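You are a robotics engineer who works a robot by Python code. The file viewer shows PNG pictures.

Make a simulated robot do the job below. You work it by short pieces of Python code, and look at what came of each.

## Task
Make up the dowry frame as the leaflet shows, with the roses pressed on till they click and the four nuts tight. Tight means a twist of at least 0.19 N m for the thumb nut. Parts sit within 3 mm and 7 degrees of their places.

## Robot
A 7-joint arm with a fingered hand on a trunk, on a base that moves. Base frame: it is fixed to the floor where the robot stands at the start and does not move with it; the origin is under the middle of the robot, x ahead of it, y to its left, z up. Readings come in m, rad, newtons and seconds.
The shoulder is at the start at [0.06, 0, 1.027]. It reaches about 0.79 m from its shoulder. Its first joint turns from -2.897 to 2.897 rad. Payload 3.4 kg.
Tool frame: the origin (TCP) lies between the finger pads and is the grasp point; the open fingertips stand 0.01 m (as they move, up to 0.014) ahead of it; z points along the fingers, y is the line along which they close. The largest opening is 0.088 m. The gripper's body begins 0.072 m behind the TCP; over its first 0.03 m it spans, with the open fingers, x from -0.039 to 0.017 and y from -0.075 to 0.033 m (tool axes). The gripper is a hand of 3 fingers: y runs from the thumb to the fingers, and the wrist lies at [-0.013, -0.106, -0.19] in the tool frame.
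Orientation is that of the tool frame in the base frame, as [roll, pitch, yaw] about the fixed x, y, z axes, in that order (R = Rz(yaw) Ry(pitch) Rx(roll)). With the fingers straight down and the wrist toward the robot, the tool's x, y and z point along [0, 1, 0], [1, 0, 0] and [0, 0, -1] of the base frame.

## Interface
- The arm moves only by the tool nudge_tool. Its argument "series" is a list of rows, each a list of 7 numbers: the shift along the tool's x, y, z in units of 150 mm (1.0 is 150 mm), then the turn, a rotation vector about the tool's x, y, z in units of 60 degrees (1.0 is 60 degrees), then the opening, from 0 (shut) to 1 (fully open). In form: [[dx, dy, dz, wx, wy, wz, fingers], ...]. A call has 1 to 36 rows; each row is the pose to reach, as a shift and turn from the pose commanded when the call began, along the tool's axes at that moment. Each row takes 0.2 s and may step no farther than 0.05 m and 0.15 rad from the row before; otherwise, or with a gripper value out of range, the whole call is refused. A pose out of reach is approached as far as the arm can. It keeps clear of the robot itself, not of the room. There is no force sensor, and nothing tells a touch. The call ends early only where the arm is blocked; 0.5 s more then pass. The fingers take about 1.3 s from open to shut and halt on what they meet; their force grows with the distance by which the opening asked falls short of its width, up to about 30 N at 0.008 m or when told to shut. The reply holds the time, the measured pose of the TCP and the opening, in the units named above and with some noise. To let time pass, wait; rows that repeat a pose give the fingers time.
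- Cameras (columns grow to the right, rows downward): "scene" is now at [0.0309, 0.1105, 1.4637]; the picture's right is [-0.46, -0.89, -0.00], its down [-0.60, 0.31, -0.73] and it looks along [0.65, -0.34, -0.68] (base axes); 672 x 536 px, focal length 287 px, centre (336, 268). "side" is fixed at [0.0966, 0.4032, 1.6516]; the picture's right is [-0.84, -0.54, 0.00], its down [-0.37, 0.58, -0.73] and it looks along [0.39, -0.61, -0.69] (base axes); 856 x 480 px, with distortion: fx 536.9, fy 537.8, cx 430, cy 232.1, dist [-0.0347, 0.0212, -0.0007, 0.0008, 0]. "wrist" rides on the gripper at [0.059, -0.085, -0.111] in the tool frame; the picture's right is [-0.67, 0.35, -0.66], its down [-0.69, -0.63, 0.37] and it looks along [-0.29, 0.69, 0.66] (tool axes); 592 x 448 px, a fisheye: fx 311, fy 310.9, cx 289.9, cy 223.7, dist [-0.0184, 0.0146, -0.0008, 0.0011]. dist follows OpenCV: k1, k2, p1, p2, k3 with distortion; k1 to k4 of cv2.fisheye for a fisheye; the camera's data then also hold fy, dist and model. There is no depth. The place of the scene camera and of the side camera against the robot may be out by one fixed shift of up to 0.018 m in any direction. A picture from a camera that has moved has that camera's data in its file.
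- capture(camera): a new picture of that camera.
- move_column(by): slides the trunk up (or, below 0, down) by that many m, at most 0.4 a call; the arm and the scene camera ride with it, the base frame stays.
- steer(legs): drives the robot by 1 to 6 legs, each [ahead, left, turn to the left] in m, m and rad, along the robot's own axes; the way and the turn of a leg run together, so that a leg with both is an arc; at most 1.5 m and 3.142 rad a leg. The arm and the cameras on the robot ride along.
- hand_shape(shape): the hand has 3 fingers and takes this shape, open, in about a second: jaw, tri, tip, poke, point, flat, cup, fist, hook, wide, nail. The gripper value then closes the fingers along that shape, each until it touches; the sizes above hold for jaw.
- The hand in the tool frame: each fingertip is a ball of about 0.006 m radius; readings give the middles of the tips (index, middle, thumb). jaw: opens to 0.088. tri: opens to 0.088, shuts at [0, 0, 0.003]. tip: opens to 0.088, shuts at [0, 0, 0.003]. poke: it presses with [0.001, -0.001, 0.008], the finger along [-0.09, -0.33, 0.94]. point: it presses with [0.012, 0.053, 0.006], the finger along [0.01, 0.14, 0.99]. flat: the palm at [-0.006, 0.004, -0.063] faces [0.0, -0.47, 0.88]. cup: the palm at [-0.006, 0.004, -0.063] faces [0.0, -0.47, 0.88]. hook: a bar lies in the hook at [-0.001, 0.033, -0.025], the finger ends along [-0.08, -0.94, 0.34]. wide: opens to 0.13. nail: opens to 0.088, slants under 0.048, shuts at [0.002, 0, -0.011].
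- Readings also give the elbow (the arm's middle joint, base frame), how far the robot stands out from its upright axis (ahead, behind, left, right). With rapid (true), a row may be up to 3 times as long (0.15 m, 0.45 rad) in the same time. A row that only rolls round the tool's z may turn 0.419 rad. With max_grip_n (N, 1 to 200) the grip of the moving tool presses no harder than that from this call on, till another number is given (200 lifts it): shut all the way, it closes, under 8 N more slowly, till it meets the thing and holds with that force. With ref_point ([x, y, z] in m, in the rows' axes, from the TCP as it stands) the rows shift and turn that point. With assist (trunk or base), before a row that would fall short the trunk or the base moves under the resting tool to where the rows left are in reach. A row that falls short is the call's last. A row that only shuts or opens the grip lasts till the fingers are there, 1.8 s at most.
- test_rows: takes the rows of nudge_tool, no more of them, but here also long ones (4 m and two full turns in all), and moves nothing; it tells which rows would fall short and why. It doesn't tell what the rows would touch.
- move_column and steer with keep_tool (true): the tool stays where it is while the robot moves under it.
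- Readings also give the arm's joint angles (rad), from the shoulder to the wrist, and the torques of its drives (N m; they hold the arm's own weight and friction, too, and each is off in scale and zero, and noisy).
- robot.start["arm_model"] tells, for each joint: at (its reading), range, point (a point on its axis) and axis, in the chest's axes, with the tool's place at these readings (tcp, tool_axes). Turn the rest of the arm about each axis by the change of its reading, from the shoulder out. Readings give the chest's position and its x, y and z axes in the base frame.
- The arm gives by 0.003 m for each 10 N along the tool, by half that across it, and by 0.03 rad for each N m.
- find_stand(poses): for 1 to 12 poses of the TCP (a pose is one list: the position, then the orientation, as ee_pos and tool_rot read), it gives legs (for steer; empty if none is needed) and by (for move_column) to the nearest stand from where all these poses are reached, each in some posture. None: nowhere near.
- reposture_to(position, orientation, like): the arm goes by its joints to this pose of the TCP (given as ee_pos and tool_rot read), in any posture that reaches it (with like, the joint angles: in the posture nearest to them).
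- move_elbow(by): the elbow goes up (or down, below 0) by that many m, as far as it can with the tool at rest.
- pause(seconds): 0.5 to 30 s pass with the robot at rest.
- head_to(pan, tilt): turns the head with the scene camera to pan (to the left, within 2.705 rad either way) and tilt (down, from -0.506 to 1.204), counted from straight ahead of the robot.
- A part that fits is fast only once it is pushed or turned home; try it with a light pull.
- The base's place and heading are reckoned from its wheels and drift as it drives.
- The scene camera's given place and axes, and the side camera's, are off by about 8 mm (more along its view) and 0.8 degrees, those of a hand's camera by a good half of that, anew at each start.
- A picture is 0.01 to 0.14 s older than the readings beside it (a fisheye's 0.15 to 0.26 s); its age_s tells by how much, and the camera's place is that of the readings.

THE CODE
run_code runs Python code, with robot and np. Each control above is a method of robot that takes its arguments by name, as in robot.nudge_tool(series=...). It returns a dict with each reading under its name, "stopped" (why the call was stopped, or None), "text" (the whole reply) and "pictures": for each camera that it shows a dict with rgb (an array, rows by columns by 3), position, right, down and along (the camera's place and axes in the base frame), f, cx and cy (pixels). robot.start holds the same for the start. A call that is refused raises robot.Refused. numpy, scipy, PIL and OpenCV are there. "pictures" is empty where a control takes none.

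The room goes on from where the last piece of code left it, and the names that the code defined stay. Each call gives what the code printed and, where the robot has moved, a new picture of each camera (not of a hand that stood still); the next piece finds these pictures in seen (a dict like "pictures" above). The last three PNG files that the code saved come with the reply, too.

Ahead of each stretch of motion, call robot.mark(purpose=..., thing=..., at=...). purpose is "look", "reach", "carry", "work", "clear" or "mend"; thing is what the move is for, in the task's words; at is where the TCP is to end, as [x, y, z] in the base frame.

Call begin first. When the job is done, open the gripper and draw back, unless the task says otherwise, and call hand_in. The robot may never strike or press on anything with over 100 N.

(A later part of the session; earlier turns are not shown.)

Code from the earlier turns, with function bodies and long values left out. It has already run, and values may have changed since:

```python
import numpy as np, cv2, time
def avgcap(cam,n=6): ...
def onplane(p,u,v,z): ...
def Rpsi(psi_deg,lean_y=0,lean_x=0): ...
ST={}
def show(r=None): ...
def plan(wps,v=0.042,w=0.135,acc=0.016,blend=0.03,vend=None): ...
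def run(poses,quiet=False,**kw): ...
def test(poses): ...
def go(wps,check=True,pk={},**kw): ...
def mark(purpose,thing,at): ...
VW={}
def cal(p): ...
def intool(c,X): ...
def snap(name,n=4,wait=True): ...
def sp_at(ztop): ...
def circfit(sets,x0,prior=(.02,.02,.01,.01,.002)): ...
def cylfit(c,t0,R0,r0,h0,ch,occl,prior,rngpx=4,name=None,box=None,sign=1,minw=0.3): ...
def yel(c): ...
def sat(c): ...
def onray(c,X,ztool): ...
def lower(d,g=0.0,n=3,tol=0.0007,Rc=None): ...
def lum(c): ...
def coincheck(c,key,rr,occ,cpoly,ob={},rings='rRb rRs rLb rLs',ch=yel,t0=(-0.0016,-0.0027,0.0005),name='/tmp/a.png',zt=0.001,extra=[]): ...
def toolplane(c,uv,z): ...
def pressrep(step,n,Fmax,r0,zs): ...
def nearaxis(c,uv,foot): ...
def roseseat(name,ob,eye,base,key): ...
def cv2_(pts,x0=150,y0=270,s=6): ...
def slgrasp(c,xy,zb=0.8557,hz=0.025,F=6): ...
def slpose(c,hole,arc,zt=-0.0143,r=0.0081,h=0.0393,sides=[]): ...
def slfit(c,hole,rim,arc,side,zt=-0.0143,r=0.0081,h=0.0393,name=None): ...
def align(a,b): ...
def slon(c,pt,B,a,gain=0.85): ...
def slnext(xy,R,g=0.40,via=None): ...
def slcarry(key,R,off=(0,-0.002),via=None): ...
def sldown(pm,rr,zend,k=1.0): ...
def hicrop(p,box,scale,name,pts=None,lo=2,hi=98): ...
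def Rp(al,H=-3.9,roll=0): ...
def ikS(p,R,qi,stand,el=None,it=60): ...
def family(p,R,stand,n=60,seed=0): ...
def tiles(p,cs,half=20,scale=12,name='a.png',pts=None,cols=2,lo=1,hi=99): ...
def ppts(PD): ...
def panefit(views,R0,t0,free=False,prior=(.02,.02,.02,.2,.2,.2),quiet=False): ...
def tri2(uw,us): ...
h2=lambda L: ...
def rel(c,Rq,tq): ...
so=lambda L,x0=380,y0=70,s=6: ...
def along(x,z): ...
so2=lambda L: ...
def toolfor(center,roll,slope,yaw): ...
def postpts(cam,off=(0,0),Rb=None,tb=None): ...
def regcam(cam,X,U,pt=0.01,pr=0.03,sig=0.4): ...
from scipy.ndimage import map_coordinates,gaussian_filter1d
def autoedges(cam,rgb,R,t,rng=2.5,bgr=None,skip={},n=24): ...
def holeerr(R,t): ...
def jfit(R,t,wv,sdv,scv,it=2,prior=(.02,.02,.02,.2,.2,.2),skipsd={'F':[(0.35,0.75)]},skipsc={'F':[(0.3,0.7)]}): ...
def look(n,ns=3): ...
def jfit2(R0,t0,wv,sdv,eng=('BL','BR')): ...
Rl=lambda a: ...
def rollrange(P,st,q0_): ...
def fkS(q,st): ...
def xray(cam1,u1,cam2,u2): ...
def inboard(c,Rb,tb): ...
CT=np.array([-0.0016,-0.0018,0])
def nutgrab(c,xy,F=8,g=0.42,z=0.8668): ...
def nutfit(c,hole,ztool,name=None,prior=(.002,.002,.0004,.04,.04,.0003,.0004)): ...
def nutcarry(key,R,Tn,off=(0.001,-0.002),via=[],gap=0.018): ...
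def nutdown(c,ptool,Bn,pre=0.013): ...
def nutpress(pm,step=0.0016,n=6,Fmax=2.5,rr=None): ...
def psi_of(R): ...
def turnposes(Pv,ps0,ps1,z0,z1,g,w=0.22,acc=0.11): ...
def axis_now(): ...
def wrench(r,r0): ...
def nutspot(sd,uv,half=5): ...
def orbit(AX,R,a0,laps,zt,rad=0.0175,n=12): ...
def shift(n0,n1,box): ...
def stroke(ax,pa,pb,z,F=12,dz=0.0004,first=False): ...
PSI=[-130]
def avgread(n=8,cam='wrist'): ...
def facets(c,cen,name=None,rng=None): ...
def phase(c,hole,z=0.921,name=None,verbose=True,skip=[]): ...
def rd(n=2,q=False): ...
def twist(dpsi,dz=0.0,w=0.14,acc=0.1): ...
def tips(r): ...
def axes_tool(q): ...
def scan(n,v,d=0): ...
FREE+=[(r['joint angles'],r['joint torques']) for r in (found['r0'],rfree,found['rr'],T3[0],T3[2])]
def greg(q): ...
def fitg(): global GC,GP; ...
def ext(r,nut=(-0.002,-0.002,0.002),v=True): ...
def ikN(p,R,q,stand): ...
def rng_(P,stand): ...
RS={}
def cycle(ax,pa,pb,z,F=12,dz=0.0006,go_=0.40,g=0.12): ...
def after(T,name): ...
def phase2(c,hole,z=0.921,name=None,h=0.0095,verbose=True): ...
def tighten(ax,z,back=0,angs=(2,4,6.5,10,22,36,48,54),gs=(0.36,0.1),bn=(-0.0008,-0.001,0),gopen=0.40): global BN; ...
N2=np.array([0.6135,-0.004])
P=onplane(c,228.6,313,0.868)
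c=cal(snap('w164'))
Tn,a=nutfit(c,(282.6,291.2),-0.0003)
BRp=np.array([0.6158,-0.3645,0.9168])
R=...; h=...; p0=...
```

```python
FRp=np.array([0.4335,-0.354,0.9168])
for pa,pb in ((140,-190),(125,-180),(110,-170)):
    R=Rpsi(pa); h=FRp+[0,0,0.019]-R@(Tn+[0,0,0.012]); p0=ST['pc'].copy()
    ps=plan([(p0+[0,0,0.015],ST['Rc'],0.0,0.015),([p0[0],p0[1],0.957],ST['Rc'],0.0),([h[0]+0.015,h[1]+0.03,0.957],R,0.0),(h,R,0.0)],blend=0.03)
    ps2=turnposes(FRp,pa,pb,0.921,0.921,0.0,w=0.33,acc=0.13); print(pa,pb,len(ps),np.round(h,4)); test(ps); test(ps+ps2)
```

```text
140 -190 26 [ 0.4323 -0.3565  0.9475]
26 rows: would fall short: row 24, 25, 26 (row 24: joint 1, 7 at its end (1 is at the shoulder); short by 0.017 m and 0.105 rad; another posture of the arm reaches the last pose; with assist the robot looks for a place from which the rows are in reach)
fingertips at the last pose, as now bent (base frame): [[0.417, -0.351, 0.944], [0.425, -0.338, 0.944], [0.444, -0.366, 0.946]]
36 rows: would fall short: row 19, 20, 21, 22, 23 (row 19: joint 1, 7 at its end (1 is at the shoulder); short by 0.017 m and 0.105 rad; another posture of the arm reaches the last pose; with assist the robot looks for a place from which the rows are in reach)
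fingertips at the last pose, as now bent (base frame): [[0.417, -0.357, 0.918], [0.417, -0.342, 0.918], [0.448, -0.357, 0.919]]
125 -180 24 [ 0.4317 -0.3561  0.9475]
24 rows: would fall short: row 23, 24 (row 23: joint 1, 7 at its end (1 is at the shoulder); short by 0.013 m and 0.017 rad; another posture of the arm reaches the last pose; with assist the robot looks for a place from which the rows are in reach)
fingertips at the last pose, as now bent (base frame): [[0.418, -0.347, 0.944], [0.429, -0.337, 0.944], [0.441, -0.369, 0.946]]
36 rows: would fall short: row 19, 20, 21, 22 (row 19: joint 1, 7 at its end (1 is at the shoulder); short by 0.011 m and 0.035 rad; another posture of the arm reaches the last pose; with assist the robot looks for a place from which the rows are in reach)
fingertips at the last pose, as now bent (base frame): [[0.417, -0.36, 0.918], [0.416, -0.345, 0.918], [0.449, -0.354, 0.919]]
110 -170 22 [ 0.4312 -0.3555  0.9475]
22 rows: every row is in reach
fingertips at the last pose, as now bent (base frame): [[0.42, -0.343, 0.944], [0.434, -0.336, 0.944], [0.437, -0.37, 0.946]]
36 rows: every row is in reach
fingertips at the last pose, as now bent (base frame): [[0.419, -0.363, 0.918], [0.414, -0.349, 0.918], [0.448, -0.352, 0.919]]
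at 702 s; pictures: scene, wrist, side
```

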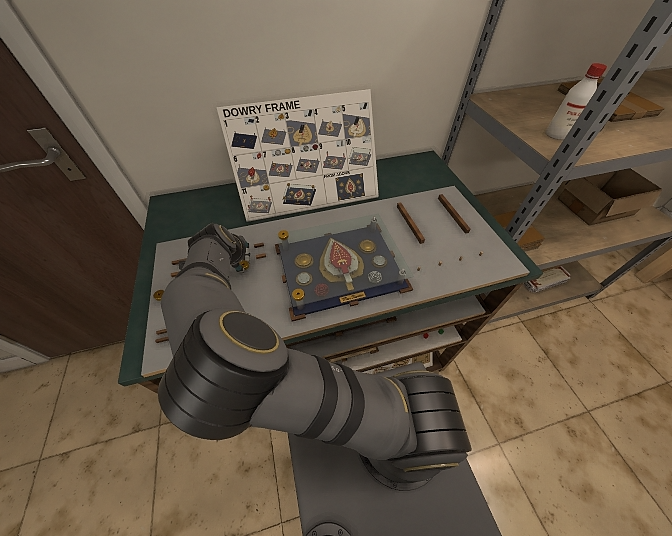

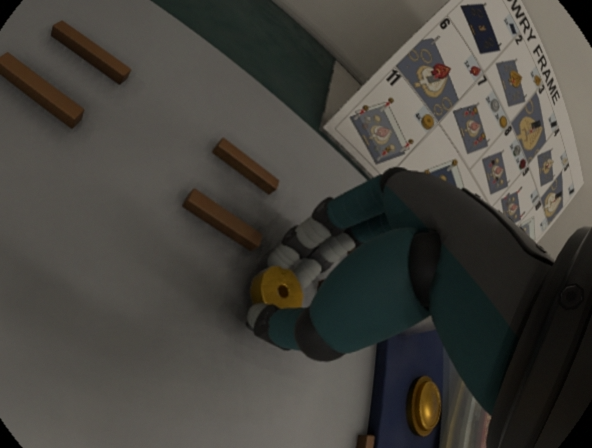

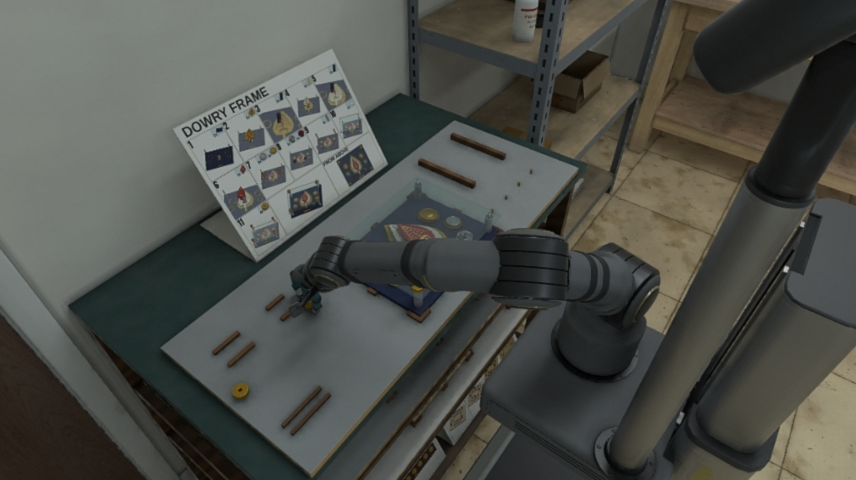

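```python
R=Rpsi(106); h=FRp+[0,0,0.018]-R@(Tn+[0,0,0.0125]); p0=ST['pc'].copy(); mark('carry','thumb nut',h-[0,0,0.021])
go([(p0+[0,0,0.015],ST['Rc'],0.0,0.015),([p0[0]-0.01,p0[1]-0.005,0.957],ST['Rc'],0.0),([h[0]+0.018,h[1]+0.035,0.957],R,0.0),(h,R,0.0)],pk=dict(blend=0.03))
c=cal(snap('w165')); hicrop(c,(195,235,315,345),8,'a.png')
```

```text
t 707.1 stop None p [0.4304, -0.3546, 0.9482] err mm [-0.7  0.8  1.2] deg [ 0.24 -0.11 -0.32] gap 0.0213 tips [[0.0047, 0.0151, 0.0029], [-0.0099, 0.0167, 0.0038], [-0.0003, -0.0165, 0.0022]]
   q [2.862, -0.616, 2.039, 1.702, 0.738, 1.831, -2.911] tau [-0.47, 7.42, -3.24, -3.59, 0.12, 0.6, -0.01] base [0.0844, -0.1996, -0.077] chest z 1.0218
at 708 s; pictures: scene, wrist, side, a.png
```

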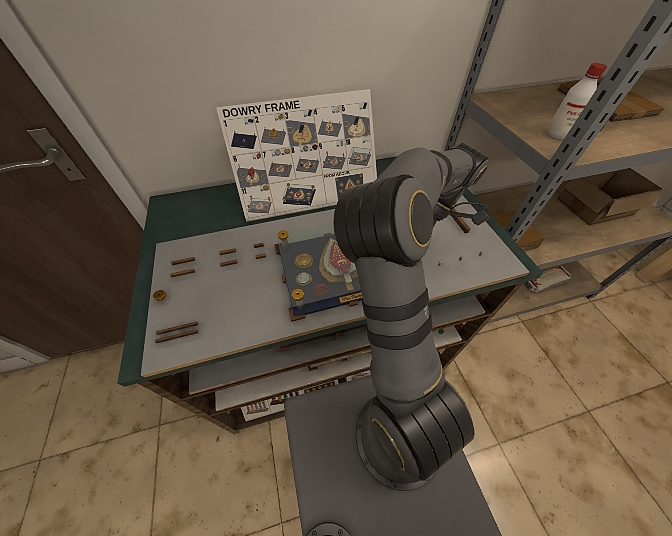

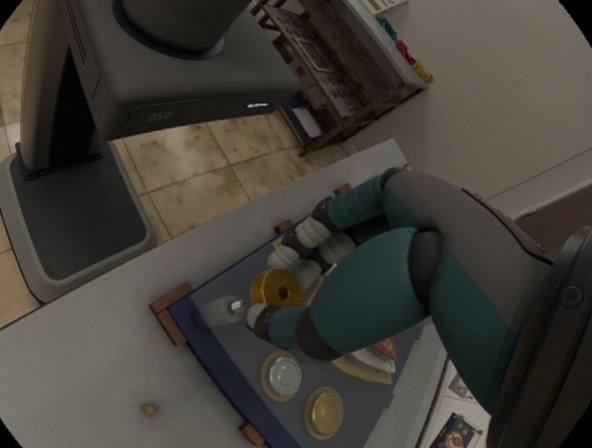

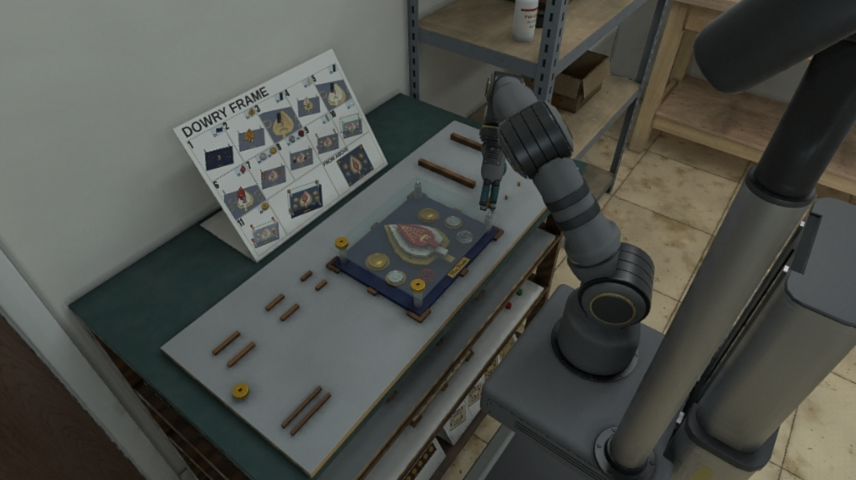

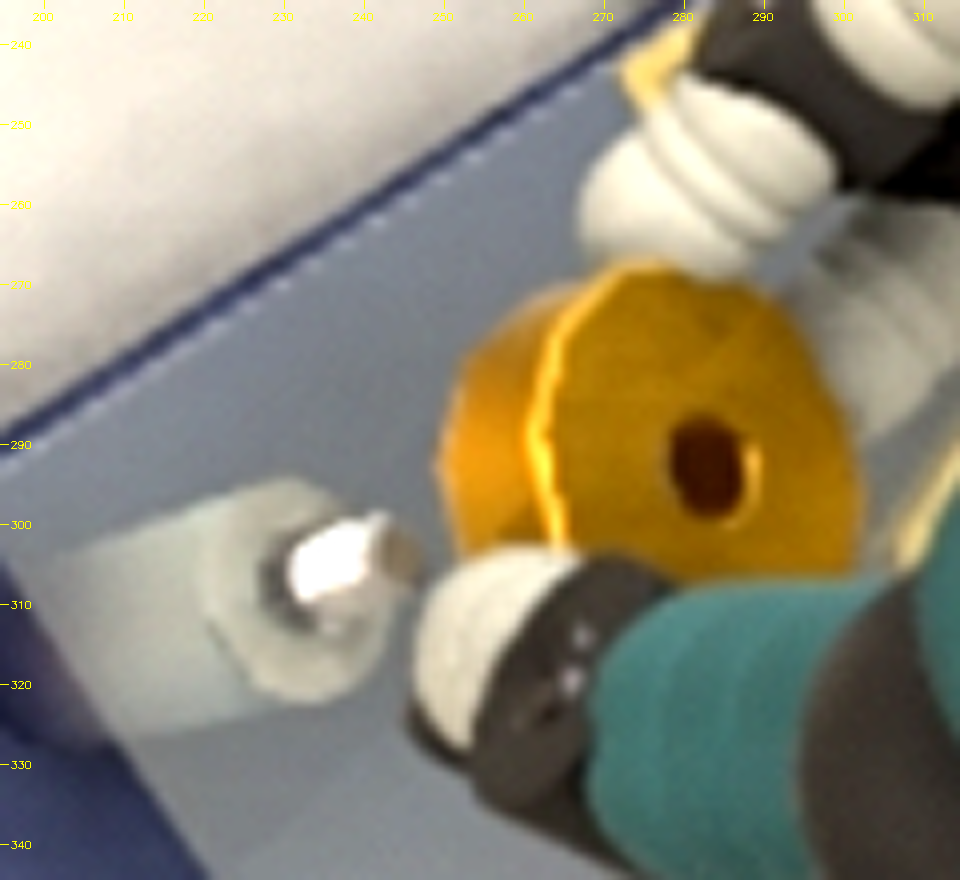

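```python
FREE.append((ST['r']['joint angles'],ST['r']['joint torques']))
Tn,a=nutfit(c,(283.4,292.7),0.0002,'a.png',prior=(.002,.002,.0004,.08,.08,.0003,.0002))
pt_=intool(c,onplane(c,243.8,303.7,0.9168)); print('tip',np.round(pt_*1e3,1),'sleeve',np.round(intool(c,onplane(c,231.3,308.3,0.905))*1e3,1),'bottom hole',np.round((Tn+a*0.0123)*1e3,1),a)
```

```text
cyl [ 0.434  -0.3526  0.9479] tilt [3.3 0.3] r,h [12.3  9.5] n 60 med px 0.2
hole in tool [-3.8  0.1  0.2] fit top [-3.5  0.5  0.2] tilt [-0.3 -3.3]
tip [-2.1 -1.  31.3] sleeve [-1.7 -2.1 43.1] bottom hole [-3.5 -0.2 12.5] [-0.00459746 -0.05759382  0.99832951]
at 708 s; pictures: a.png
```

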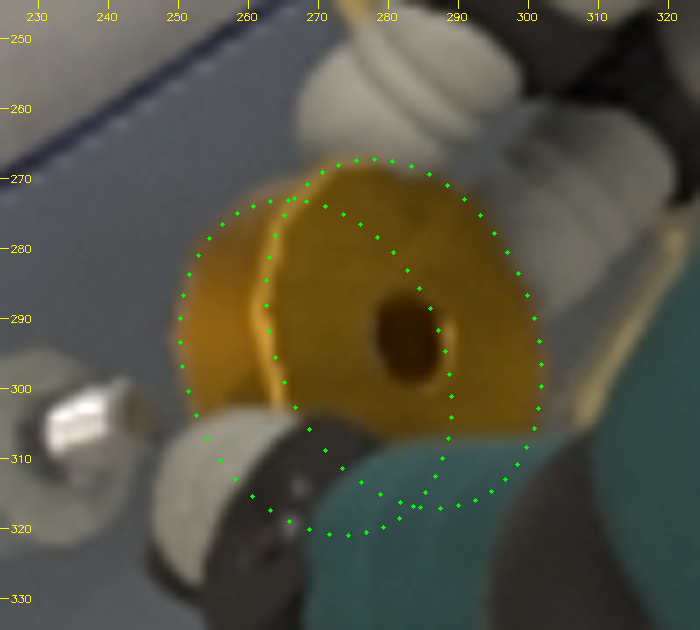

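```python
Bn=np.array([-0.0035,-0.0003,0])
assert test([(ST['pc']+[-0.001,0,-0.027],ST['Rc'],0.0)])
pm=nutdown(c,pt_,Bn,pre=0.014)
rr=nutpress(pm,step=0.0018,Fmax=2.0)
c=cal(snap('w166',wait=False)); hicrop(c,(215,235,335,345),8,'a.png'); show(); ext(ST['r'])
```

```text
1 rows: every row is in reach
fingertips at the last pose, as now bent (base frame): [[0.421, -0.343, 0.917], [0.435, -0.337, 0.917], [0.434, -0.37, 0.918]]
d [ -1.2  -1.  -17.3]
miss [-0.6  0.3  0.5] [0.3 0.1 0.8]
cmd z -2.0 pos [ 0.8 -0.6 -1.3] F [-0.4  0.3  2.1]
t 709.1 stop None p [0.43, -0.3562, 0.9295] err mm [ 0.4 -0.   0.7] deg [ 0.1  -0.03 -0.32] gap 0.0188 tips [[0.0042, 0.0148, 0.0027], [-0.0099, 0.0167, 0.0038], [-0.0003, -0.0165, 0.0022]]
   q [2.868, -0.667, 2.035, 1.724, 0.77, 1.803, -2.955] tau [0.25, 7.25, -3.14, -3.04, 0.02, 0.13, -0.01] base [0.0844, -0.1996, -0.077] chest z 1.0222
t 709.1 F [-0.   0.8 -2.1] twist -0.005 +- 0.043 res [ 0.2  -0.25 -0.11  0.01  0.02  0.02 -0.01]
at 709 s; pictures: scene, wrist, side, a.png
```

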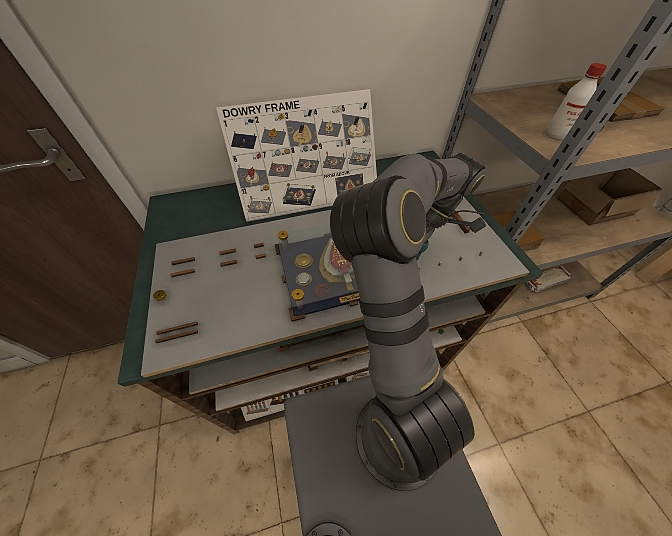

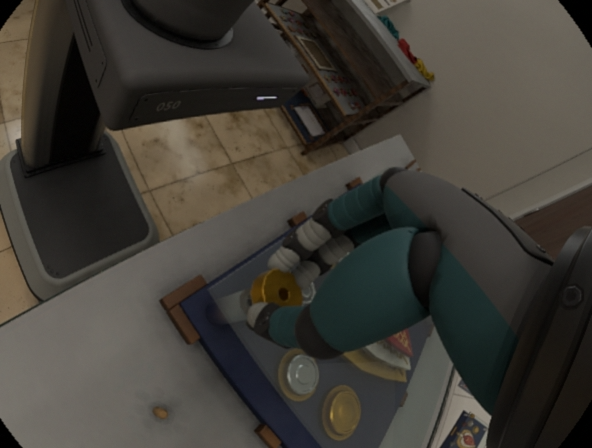

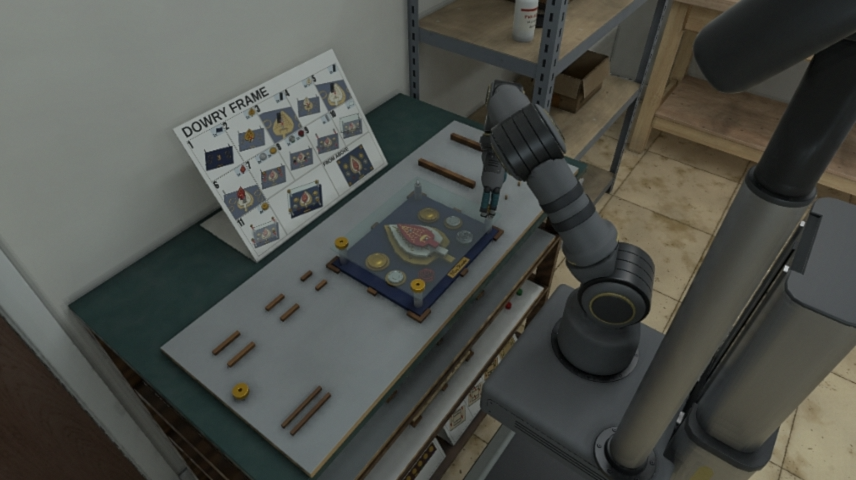

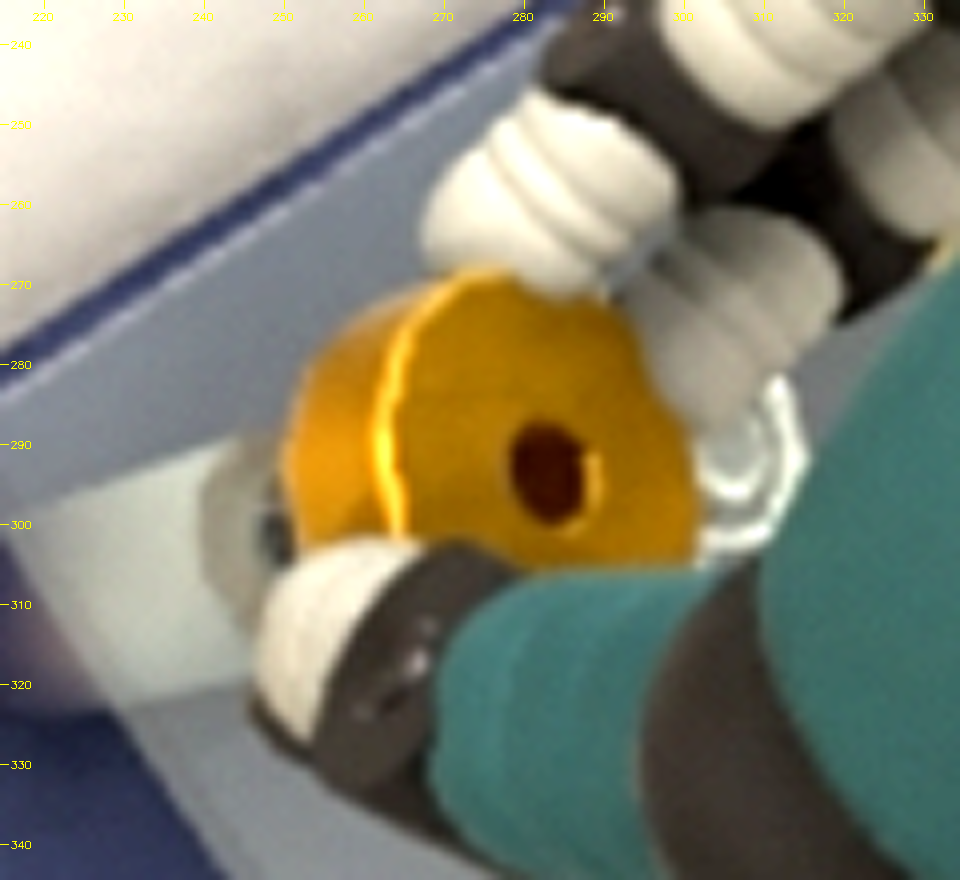

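```python
print('sleeve',np.round(intool(c,onplane(c,250.7,301.9,0.905))*1e3,1),'hole',np.round(toolplane(c,(283.4,293.6),0.0005)*1e3,1))
nutpress(pm,step=0.0018,n=4,Fmax=4.5,rr=rr)
c=cal(snap('w167',wait=False)); hicrop(c,(215,235,335,345),8,'a.png'); show(); ext(ST['r'])
```

```text
sleeve [-2.3 -0.9 25. ] hole [-4.2 -0.1  0.5]
cmd z -3.8 pos [-0.4  0.6 -4.6] F [0.8 0.1 0.2]
cmd z -5.6 pos [-0.8 -0.8 -4.7] F [-0.6  2.2  0.3]
cmd z -7.4 pos [-0.7  1.3 -7.3] F [-1.6  0.9  4.9]
t 710.5 stop None p [0.4285, -0.3543, 0.9235] err mm [-1.4  1.4  0.1] deg [ 0.1  -0.03 -0.32] gap 0.0188 tips [[0.0042, 0.0148, 0.0027], [-0.0099, 0.0167, 0.0038], [-0.0003, -0.0165, 0.0022]]
   q [2.869, -0.674, 2.04, 1.73, 0.775, 1.794, -2.96] tau [0.22, 6.62, -2.66, -3.04, 0.18, -0.38, -0.07] base [0.0844, -0.1996, -0.077] chest z 1.0222
t 710.5 F [ 1.1  1.7 -5. ] twist -0.015 +- 0.043 res [ 0.22 -0.31  0.04 -0.04  0.01  0.02 -0.  ]
at 710 s; pictures: scene, wrist, side, a.png
```

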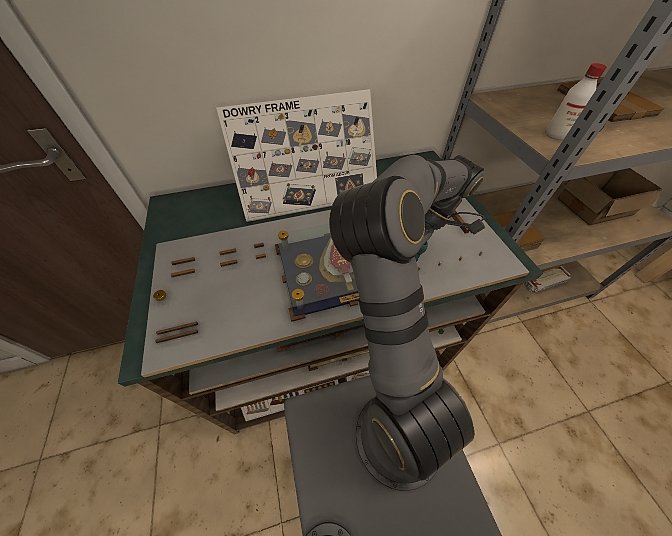

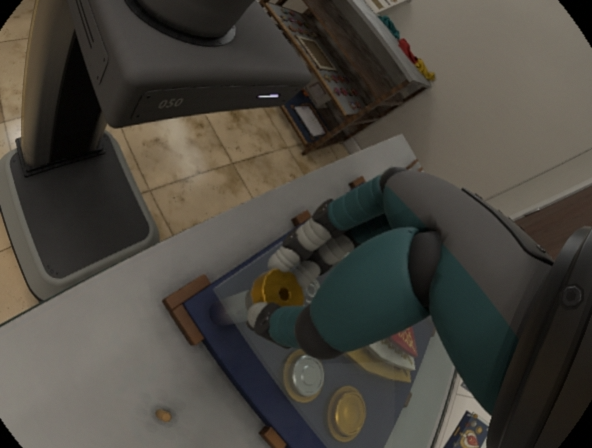

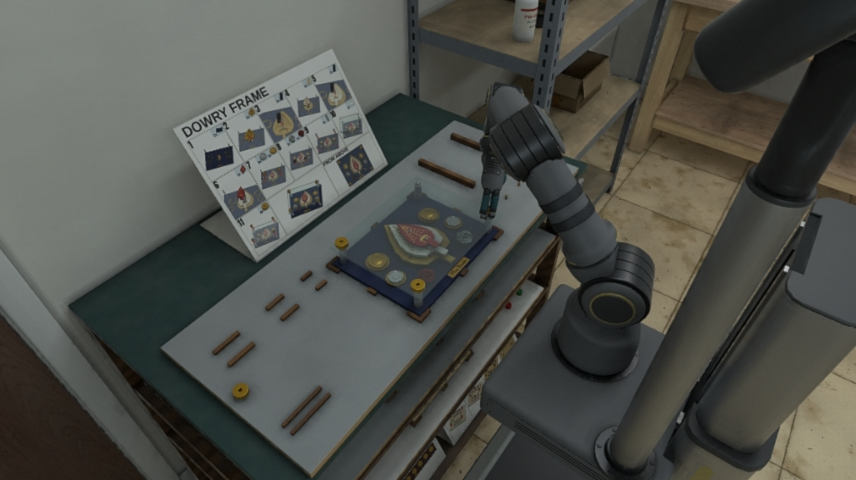

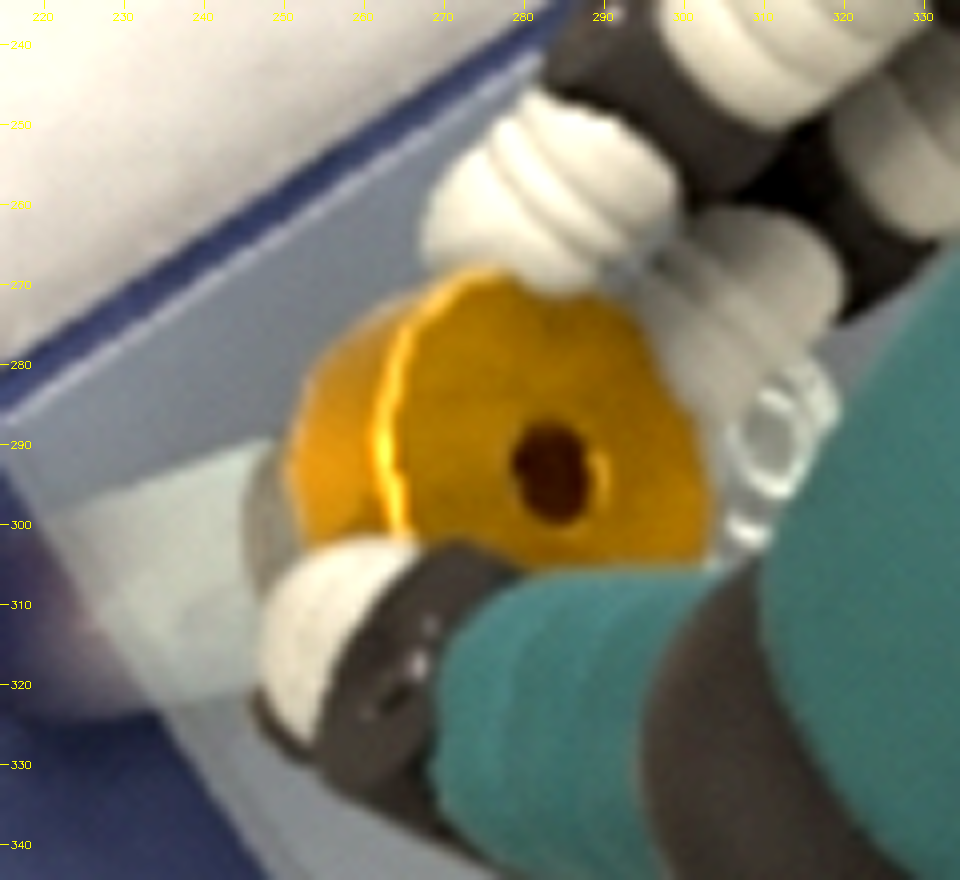

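```python
BN=np.array([-0.0038,-0.0003,0]); AX=axis_now()[:2]; print(AX, ST['pc']+ST['Rc']@BN); AX=0.6*AX+0.4*(ST['pc']+ST['Rc']@BN)[:2]
ps=turnposes(AX,106,-184,0.9232,0.9224,0.0,w=0.27,acc=0.11); mark('work','thumb nut',ps[-1][0])
assert test(ps); run(ps,max_grip_n=12); PSI[0]=-184; ext(ST['r']); print(axis_now())
c=cal(snap('w168',wait=False)); hicrop(c,(215,235,335,345),8,'a.png'); VW['sd168']=avgcap('side',6); hicrop(VW['sd168'],(455,180,525,250),12,'b.png')
```

```text
[ 0.43223972 -0.35356211] [ 0.43359743 -0.35491354  0.92336437]
21 rows: every row is in reach
fingertips at the last pose, as now bent (base frame): [[0.418, -0.36, 0.919], [0.417, -0.346, 0.919], [0.448, -0.359, 0.92]]
t 715.1 stop None p [0.4324, -0.3584, 0.9233] err mm [ 0.2 -0.5  0.9] deg [-0.41 -0.12 -0.14] gap 0.0198 tips [[0.0059, 0.0151, 0.0027], [-0.0096, 0.0157, 0.0035], [0.0001, -0.0152, 0.0013]]
   q [2.466, -1.087, 1.662, 1.676, 0.562, 1.81, 2.159] tau [0.03, 8.47, -4.18, -1.58, -0.01, 0.3, 0.05] base [0.0844, -0.1996, -0.077] chest z 1.0195
t 715.1 F [ 0.9 -0.  -3. ] twist 0.107 +- 0.044 res [ 0.31  0.41  0.2  -0.03  0.01  0.01 -0.  ]
[ 0.43297335 -0.35463163  0.92327418]
at 715 s; pictures: scene, wrist, side, a.png, b.png
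```

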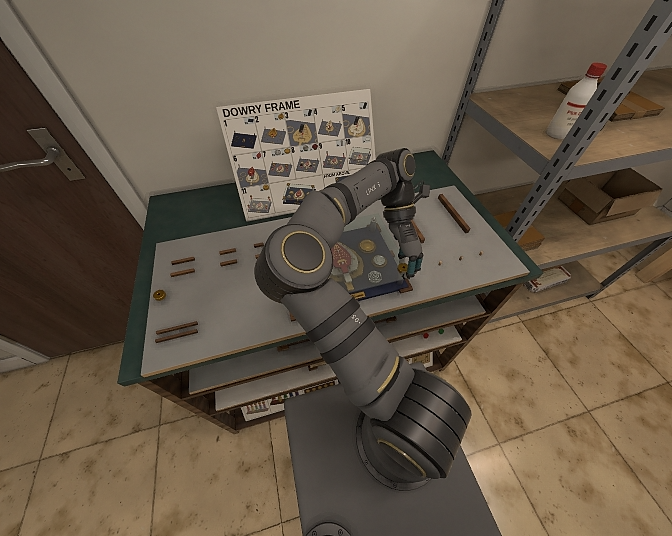

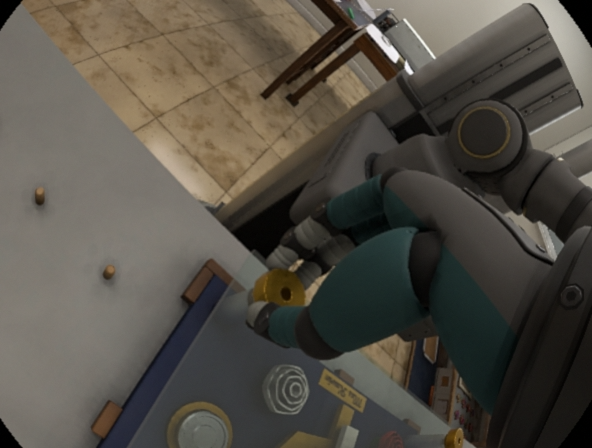

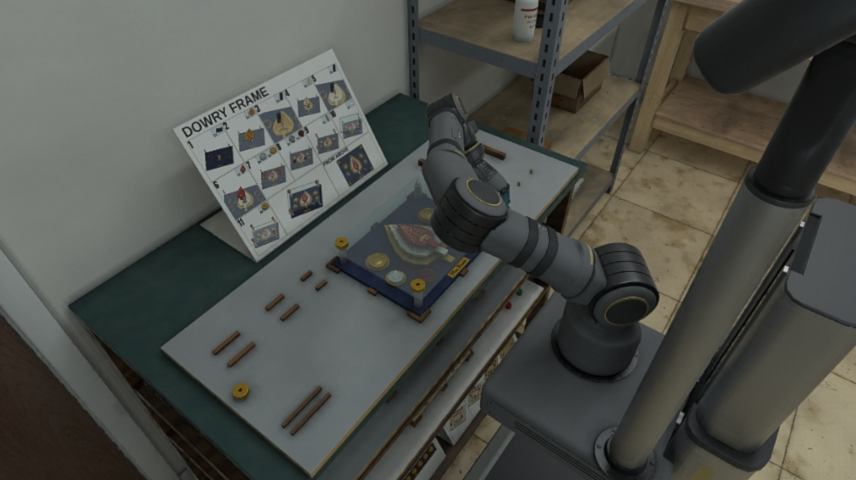

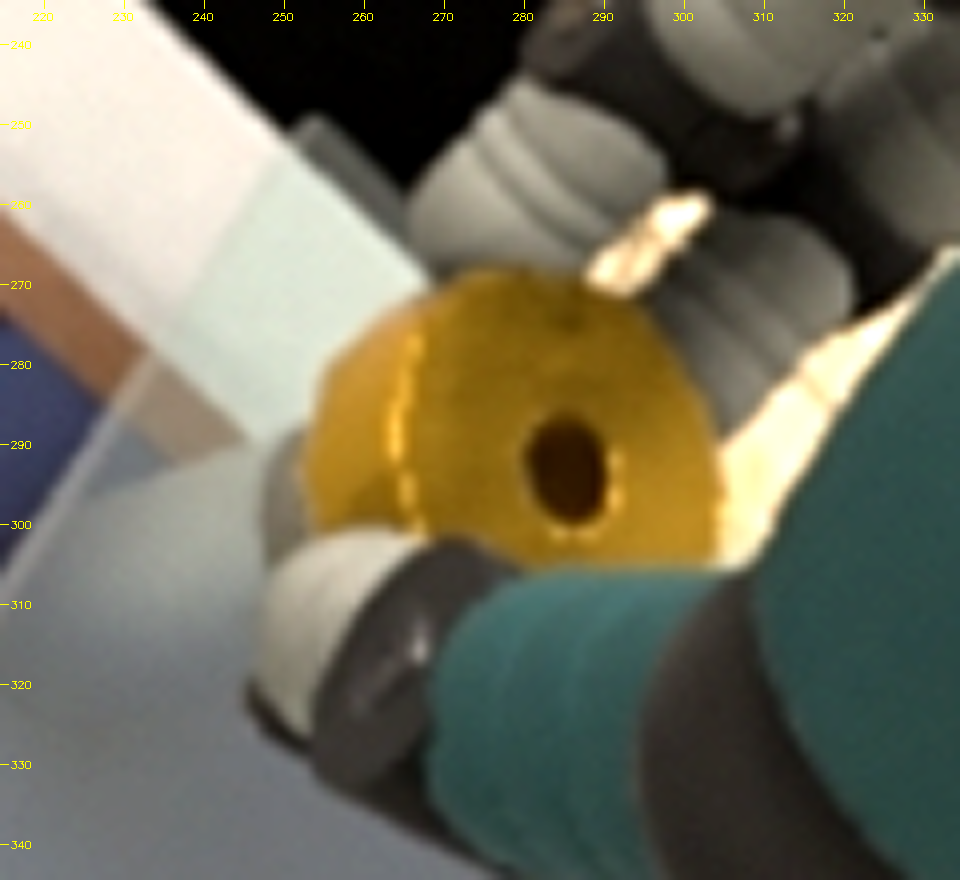

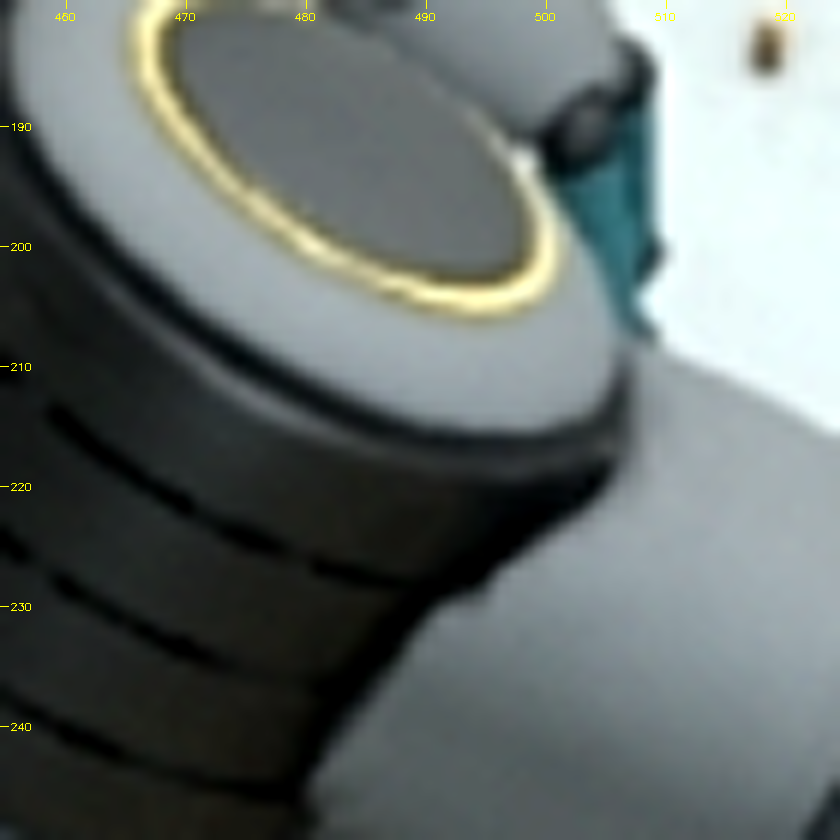

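```python
def holerim(c,v=True):
    """middle of the nut's hole, and its distance from the left rim of the sleeve (px)"""
    F=c['f32']; L=F[...,0]; sub=cv2.GaussianBlur(L,(0,0),2.5)[280:305,270:296]; y,x=np.unravel_index(sub.argmin(),sub.shape); x+=270; y+=280
    W=L[y-9:y+10,x-8:x+9]; ring=np.percentile(W,70); w=np.clip((0.5*(ring+W.min())-W)/(0.25*(ring-W.min()))+0.5,0,1); Y,X=np.mgrid[y-9:y+10,x-8:x+9]; h=np.array([(w*X).sum(),(w*Y).sum()])/w.sum()
    xs=np.arange(h[0]-44,h[0]-29,0.1); G=F[...,1]; prof=np.mean([map_coordinates(G,[0*xs+h[1]+dy,xs],order=3) for dy in (2,3,4,5,6)],0); d=np.gradient(prof); k=d[:int(len(d)*0.72)].argmin()
    if v: print('hole',np.round(h,2),'rim',round(xs[k],2),'diff',round(h[0]-xs[k],2),'edge',round(d[k]*10,1))
    return h,h[0]-xs[k]
holerim(VW['w168']); VW['sc168']=avgcap('scene',6)
P=onplane(c,285.4,293.2,0.9243); print(np.round(P+ST['p']-c['tp'],4)); AX=np.array([0.4328,-0.3542]); BN=np.array([-0.0015,-0.0015,0])
for k,z in ((169,0.9226),(170,0.9218),(171,0.9210)):
    RS[k]=cycle(AX,105,-184,z,dz=0.0007); c=cal(snap('w%d'%k,n=4,wait=False)); holerim(c); VW['sc%d'%k]=avgcap('scene',6)
    print([np.round(shift('sc168','sc%d'%k,b),2) for b in ((397,262,408,273),(368,270,384,283),(400,284,414,293))])
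    if RS[k]['fingertips'][2][0]<-0.003 or RS[k]['fingertips'][2][1]>-0.012: break
hicrop(VW['w169'],(215,235,335,345),8,'a.png'); hicrop(c,(215,235,335,345),8,'b.png'); hicrop(VW['sc%d'%k],(360,240,430,305),12,'c.png')
```

```text
hole [285.41 293.09] rim 247.31 diff 38.1 edge -12.3
[ 0.4328 -0.3542  0.9242]
35 rows; gap 0.0213 tips [[4.3, 12.8, 2.9], [-9.1, 14.9, 1.7], [-0.4, -17.0, 2.0]] err tool [1.4 0.5 0.1] z 0.9218
t 725.1 F [ 0.4 -6.6 -2.2] twist 0.069 +- 0.044 res [-0.4   0.2  -0.32  0.16  0.01 -0.03  0.  ]
hole [284.5  293.04] rim 245.9 diff 38.6 edge -11.4
[array([-0.07,  0.89]), array([0.12, 0.63]), array([-0.14,  0.65])]
35 rows; gap 0.0196 tips [[6.2, 12.7, 2.9], [-9.9, 16.4, 1.4], [-1.1, -16.9, 2.7]] err tool [ 1.  -1.1  0.1] z 0.921
t 734.6 F [-0.8 -5.5 -1.9] twist 0.059 +- 0.044 res [ 0.27 -0.51  0.23 -0.16 -0.01  0.03  0.  ]
hole [285.35 292.49] rim 248.05 diff 37.3 edge -12.3
[array([0.08, 0.8 ]), array([-0.1 ,  0.37]), array([0.21, 0.26])]
35 rows; gap 0.0169 tips [[4.6, 9.9, 1.4], [-9.9, 12.1, 2.1], [1.0, -12.8, 1.7]] err tool [ 1.8 -0.8  1.3] z 0.919
t 744.4 F [-0.3 -5.9 -2.5] twist -0.007 +- 0.044 res [ 0.21 -0.33  0.16 -0.1  -0.01  0.02  0.  ]
hole [286.73 292.36] rim 249.93 diff 36.8 edge -9.4
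[array([-0.37,  1.31]), array([0.13, 0.69]), array([-0.13,  0.61])]
at 745 s; pictures: scene, wrist, side, a.png, b.png, c.png
```

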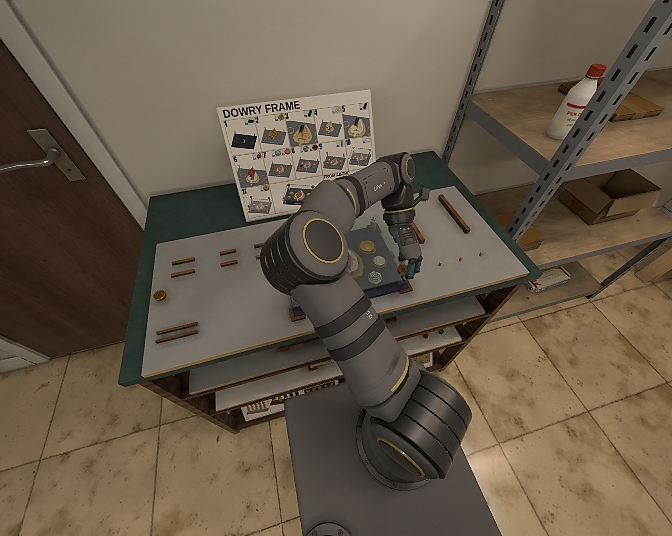

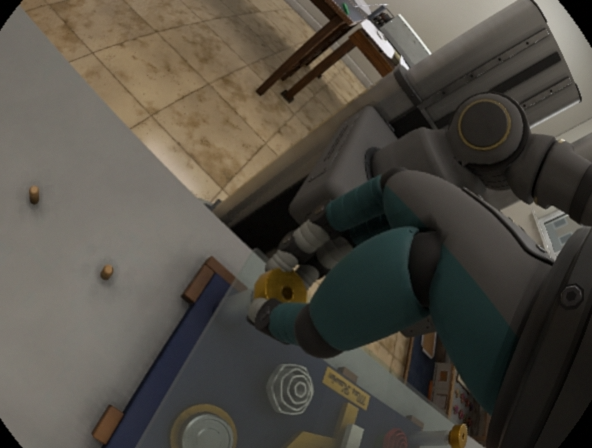

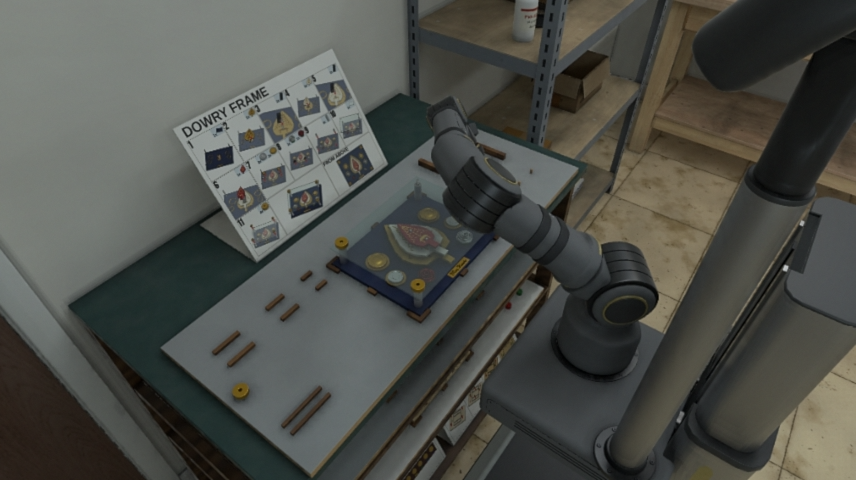

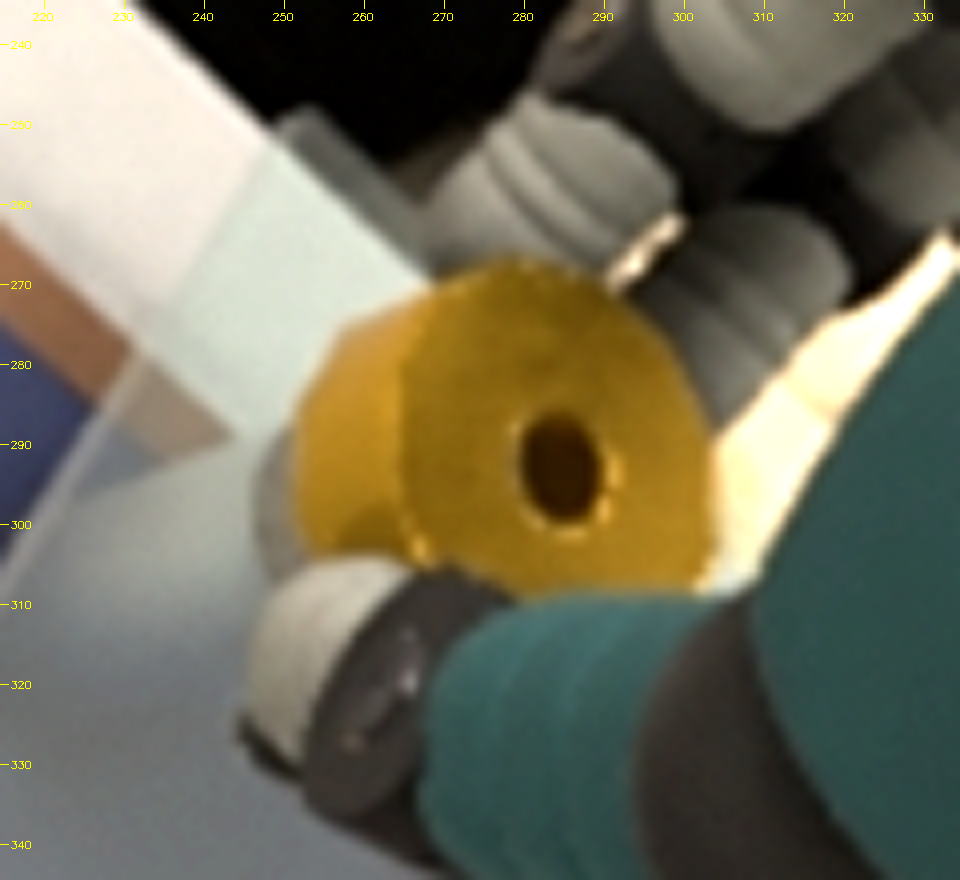

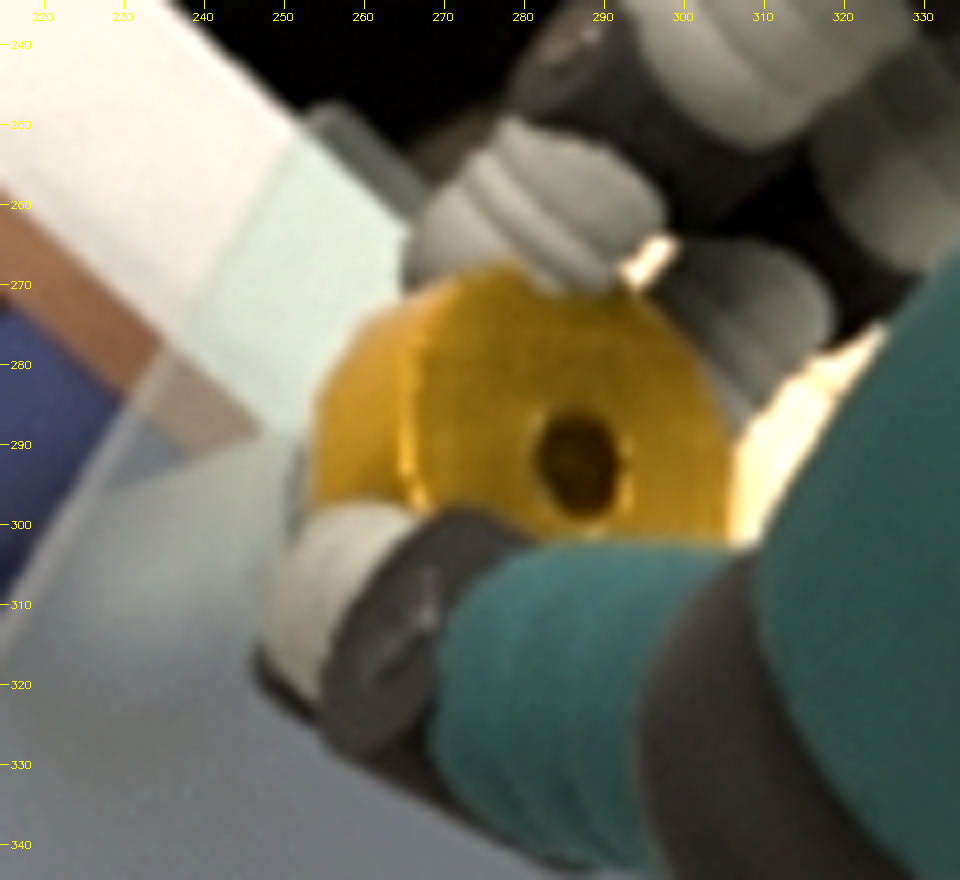

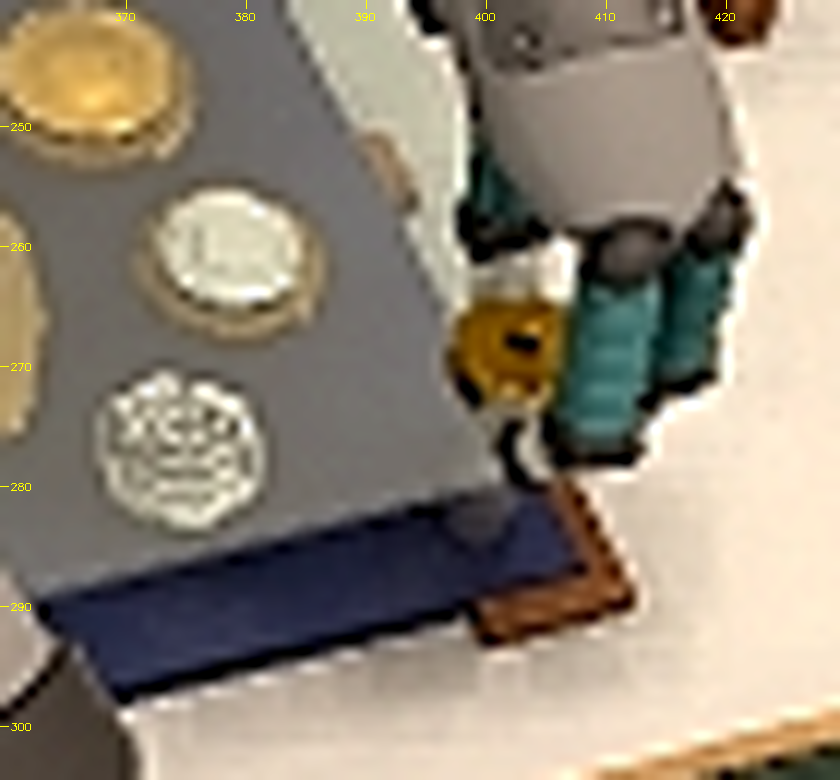

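```python
P=onplane(c,286.7,292.4,0.9217); print(np.round(P+ST['p']-c['tp'],4), np.round(intool(c,P)*1e3,1))
BN=np.array([-0.0010,-0.0008,0])
k=172; RS[k]=cycle(AX,105,-184,0.9206,dz=0.0004,F=10,g=0.14); c=cal(snap('w%d'%k,n=4,wait=False)); holerim(c); VW['sc%d'%k]=avgcap('scene',6)
print([np.round(shift('sc168','sc%d'%k,b),2) for b in ((397,262,408,273),(368,270,384,283),(400,284,414,293))])
hicrop(c,(215,235,335,345),8,'b.png')
```

```text
[ 0.4329 -0.3538  0.9218] [-3.6 -0.7 -2.8]
35 rows; gap 0.0207 tips [[5.5, 14.1, 1.6], [-9.3, 15.3, 2.5], [-1.6, -17.5, 2.8]] err tool [ 0.   0.7 -0.5] z 0.9207
t 754.1 F [ 0.8 -4.8 -0.7] twist 0.088 +- 0.044 res [ 0.37 -0.69  0.08 -0.16  0.    0.04 -0.  ]
hole [282.71 291.05] rim 247.41 diff 35.3 edge -14.5
[array([-0.51,  1.15]), array([-0.03,  0.32]), array([0.2 , 0.24])]
at 754 s; pictures: scene, wrist, side, b.png
```

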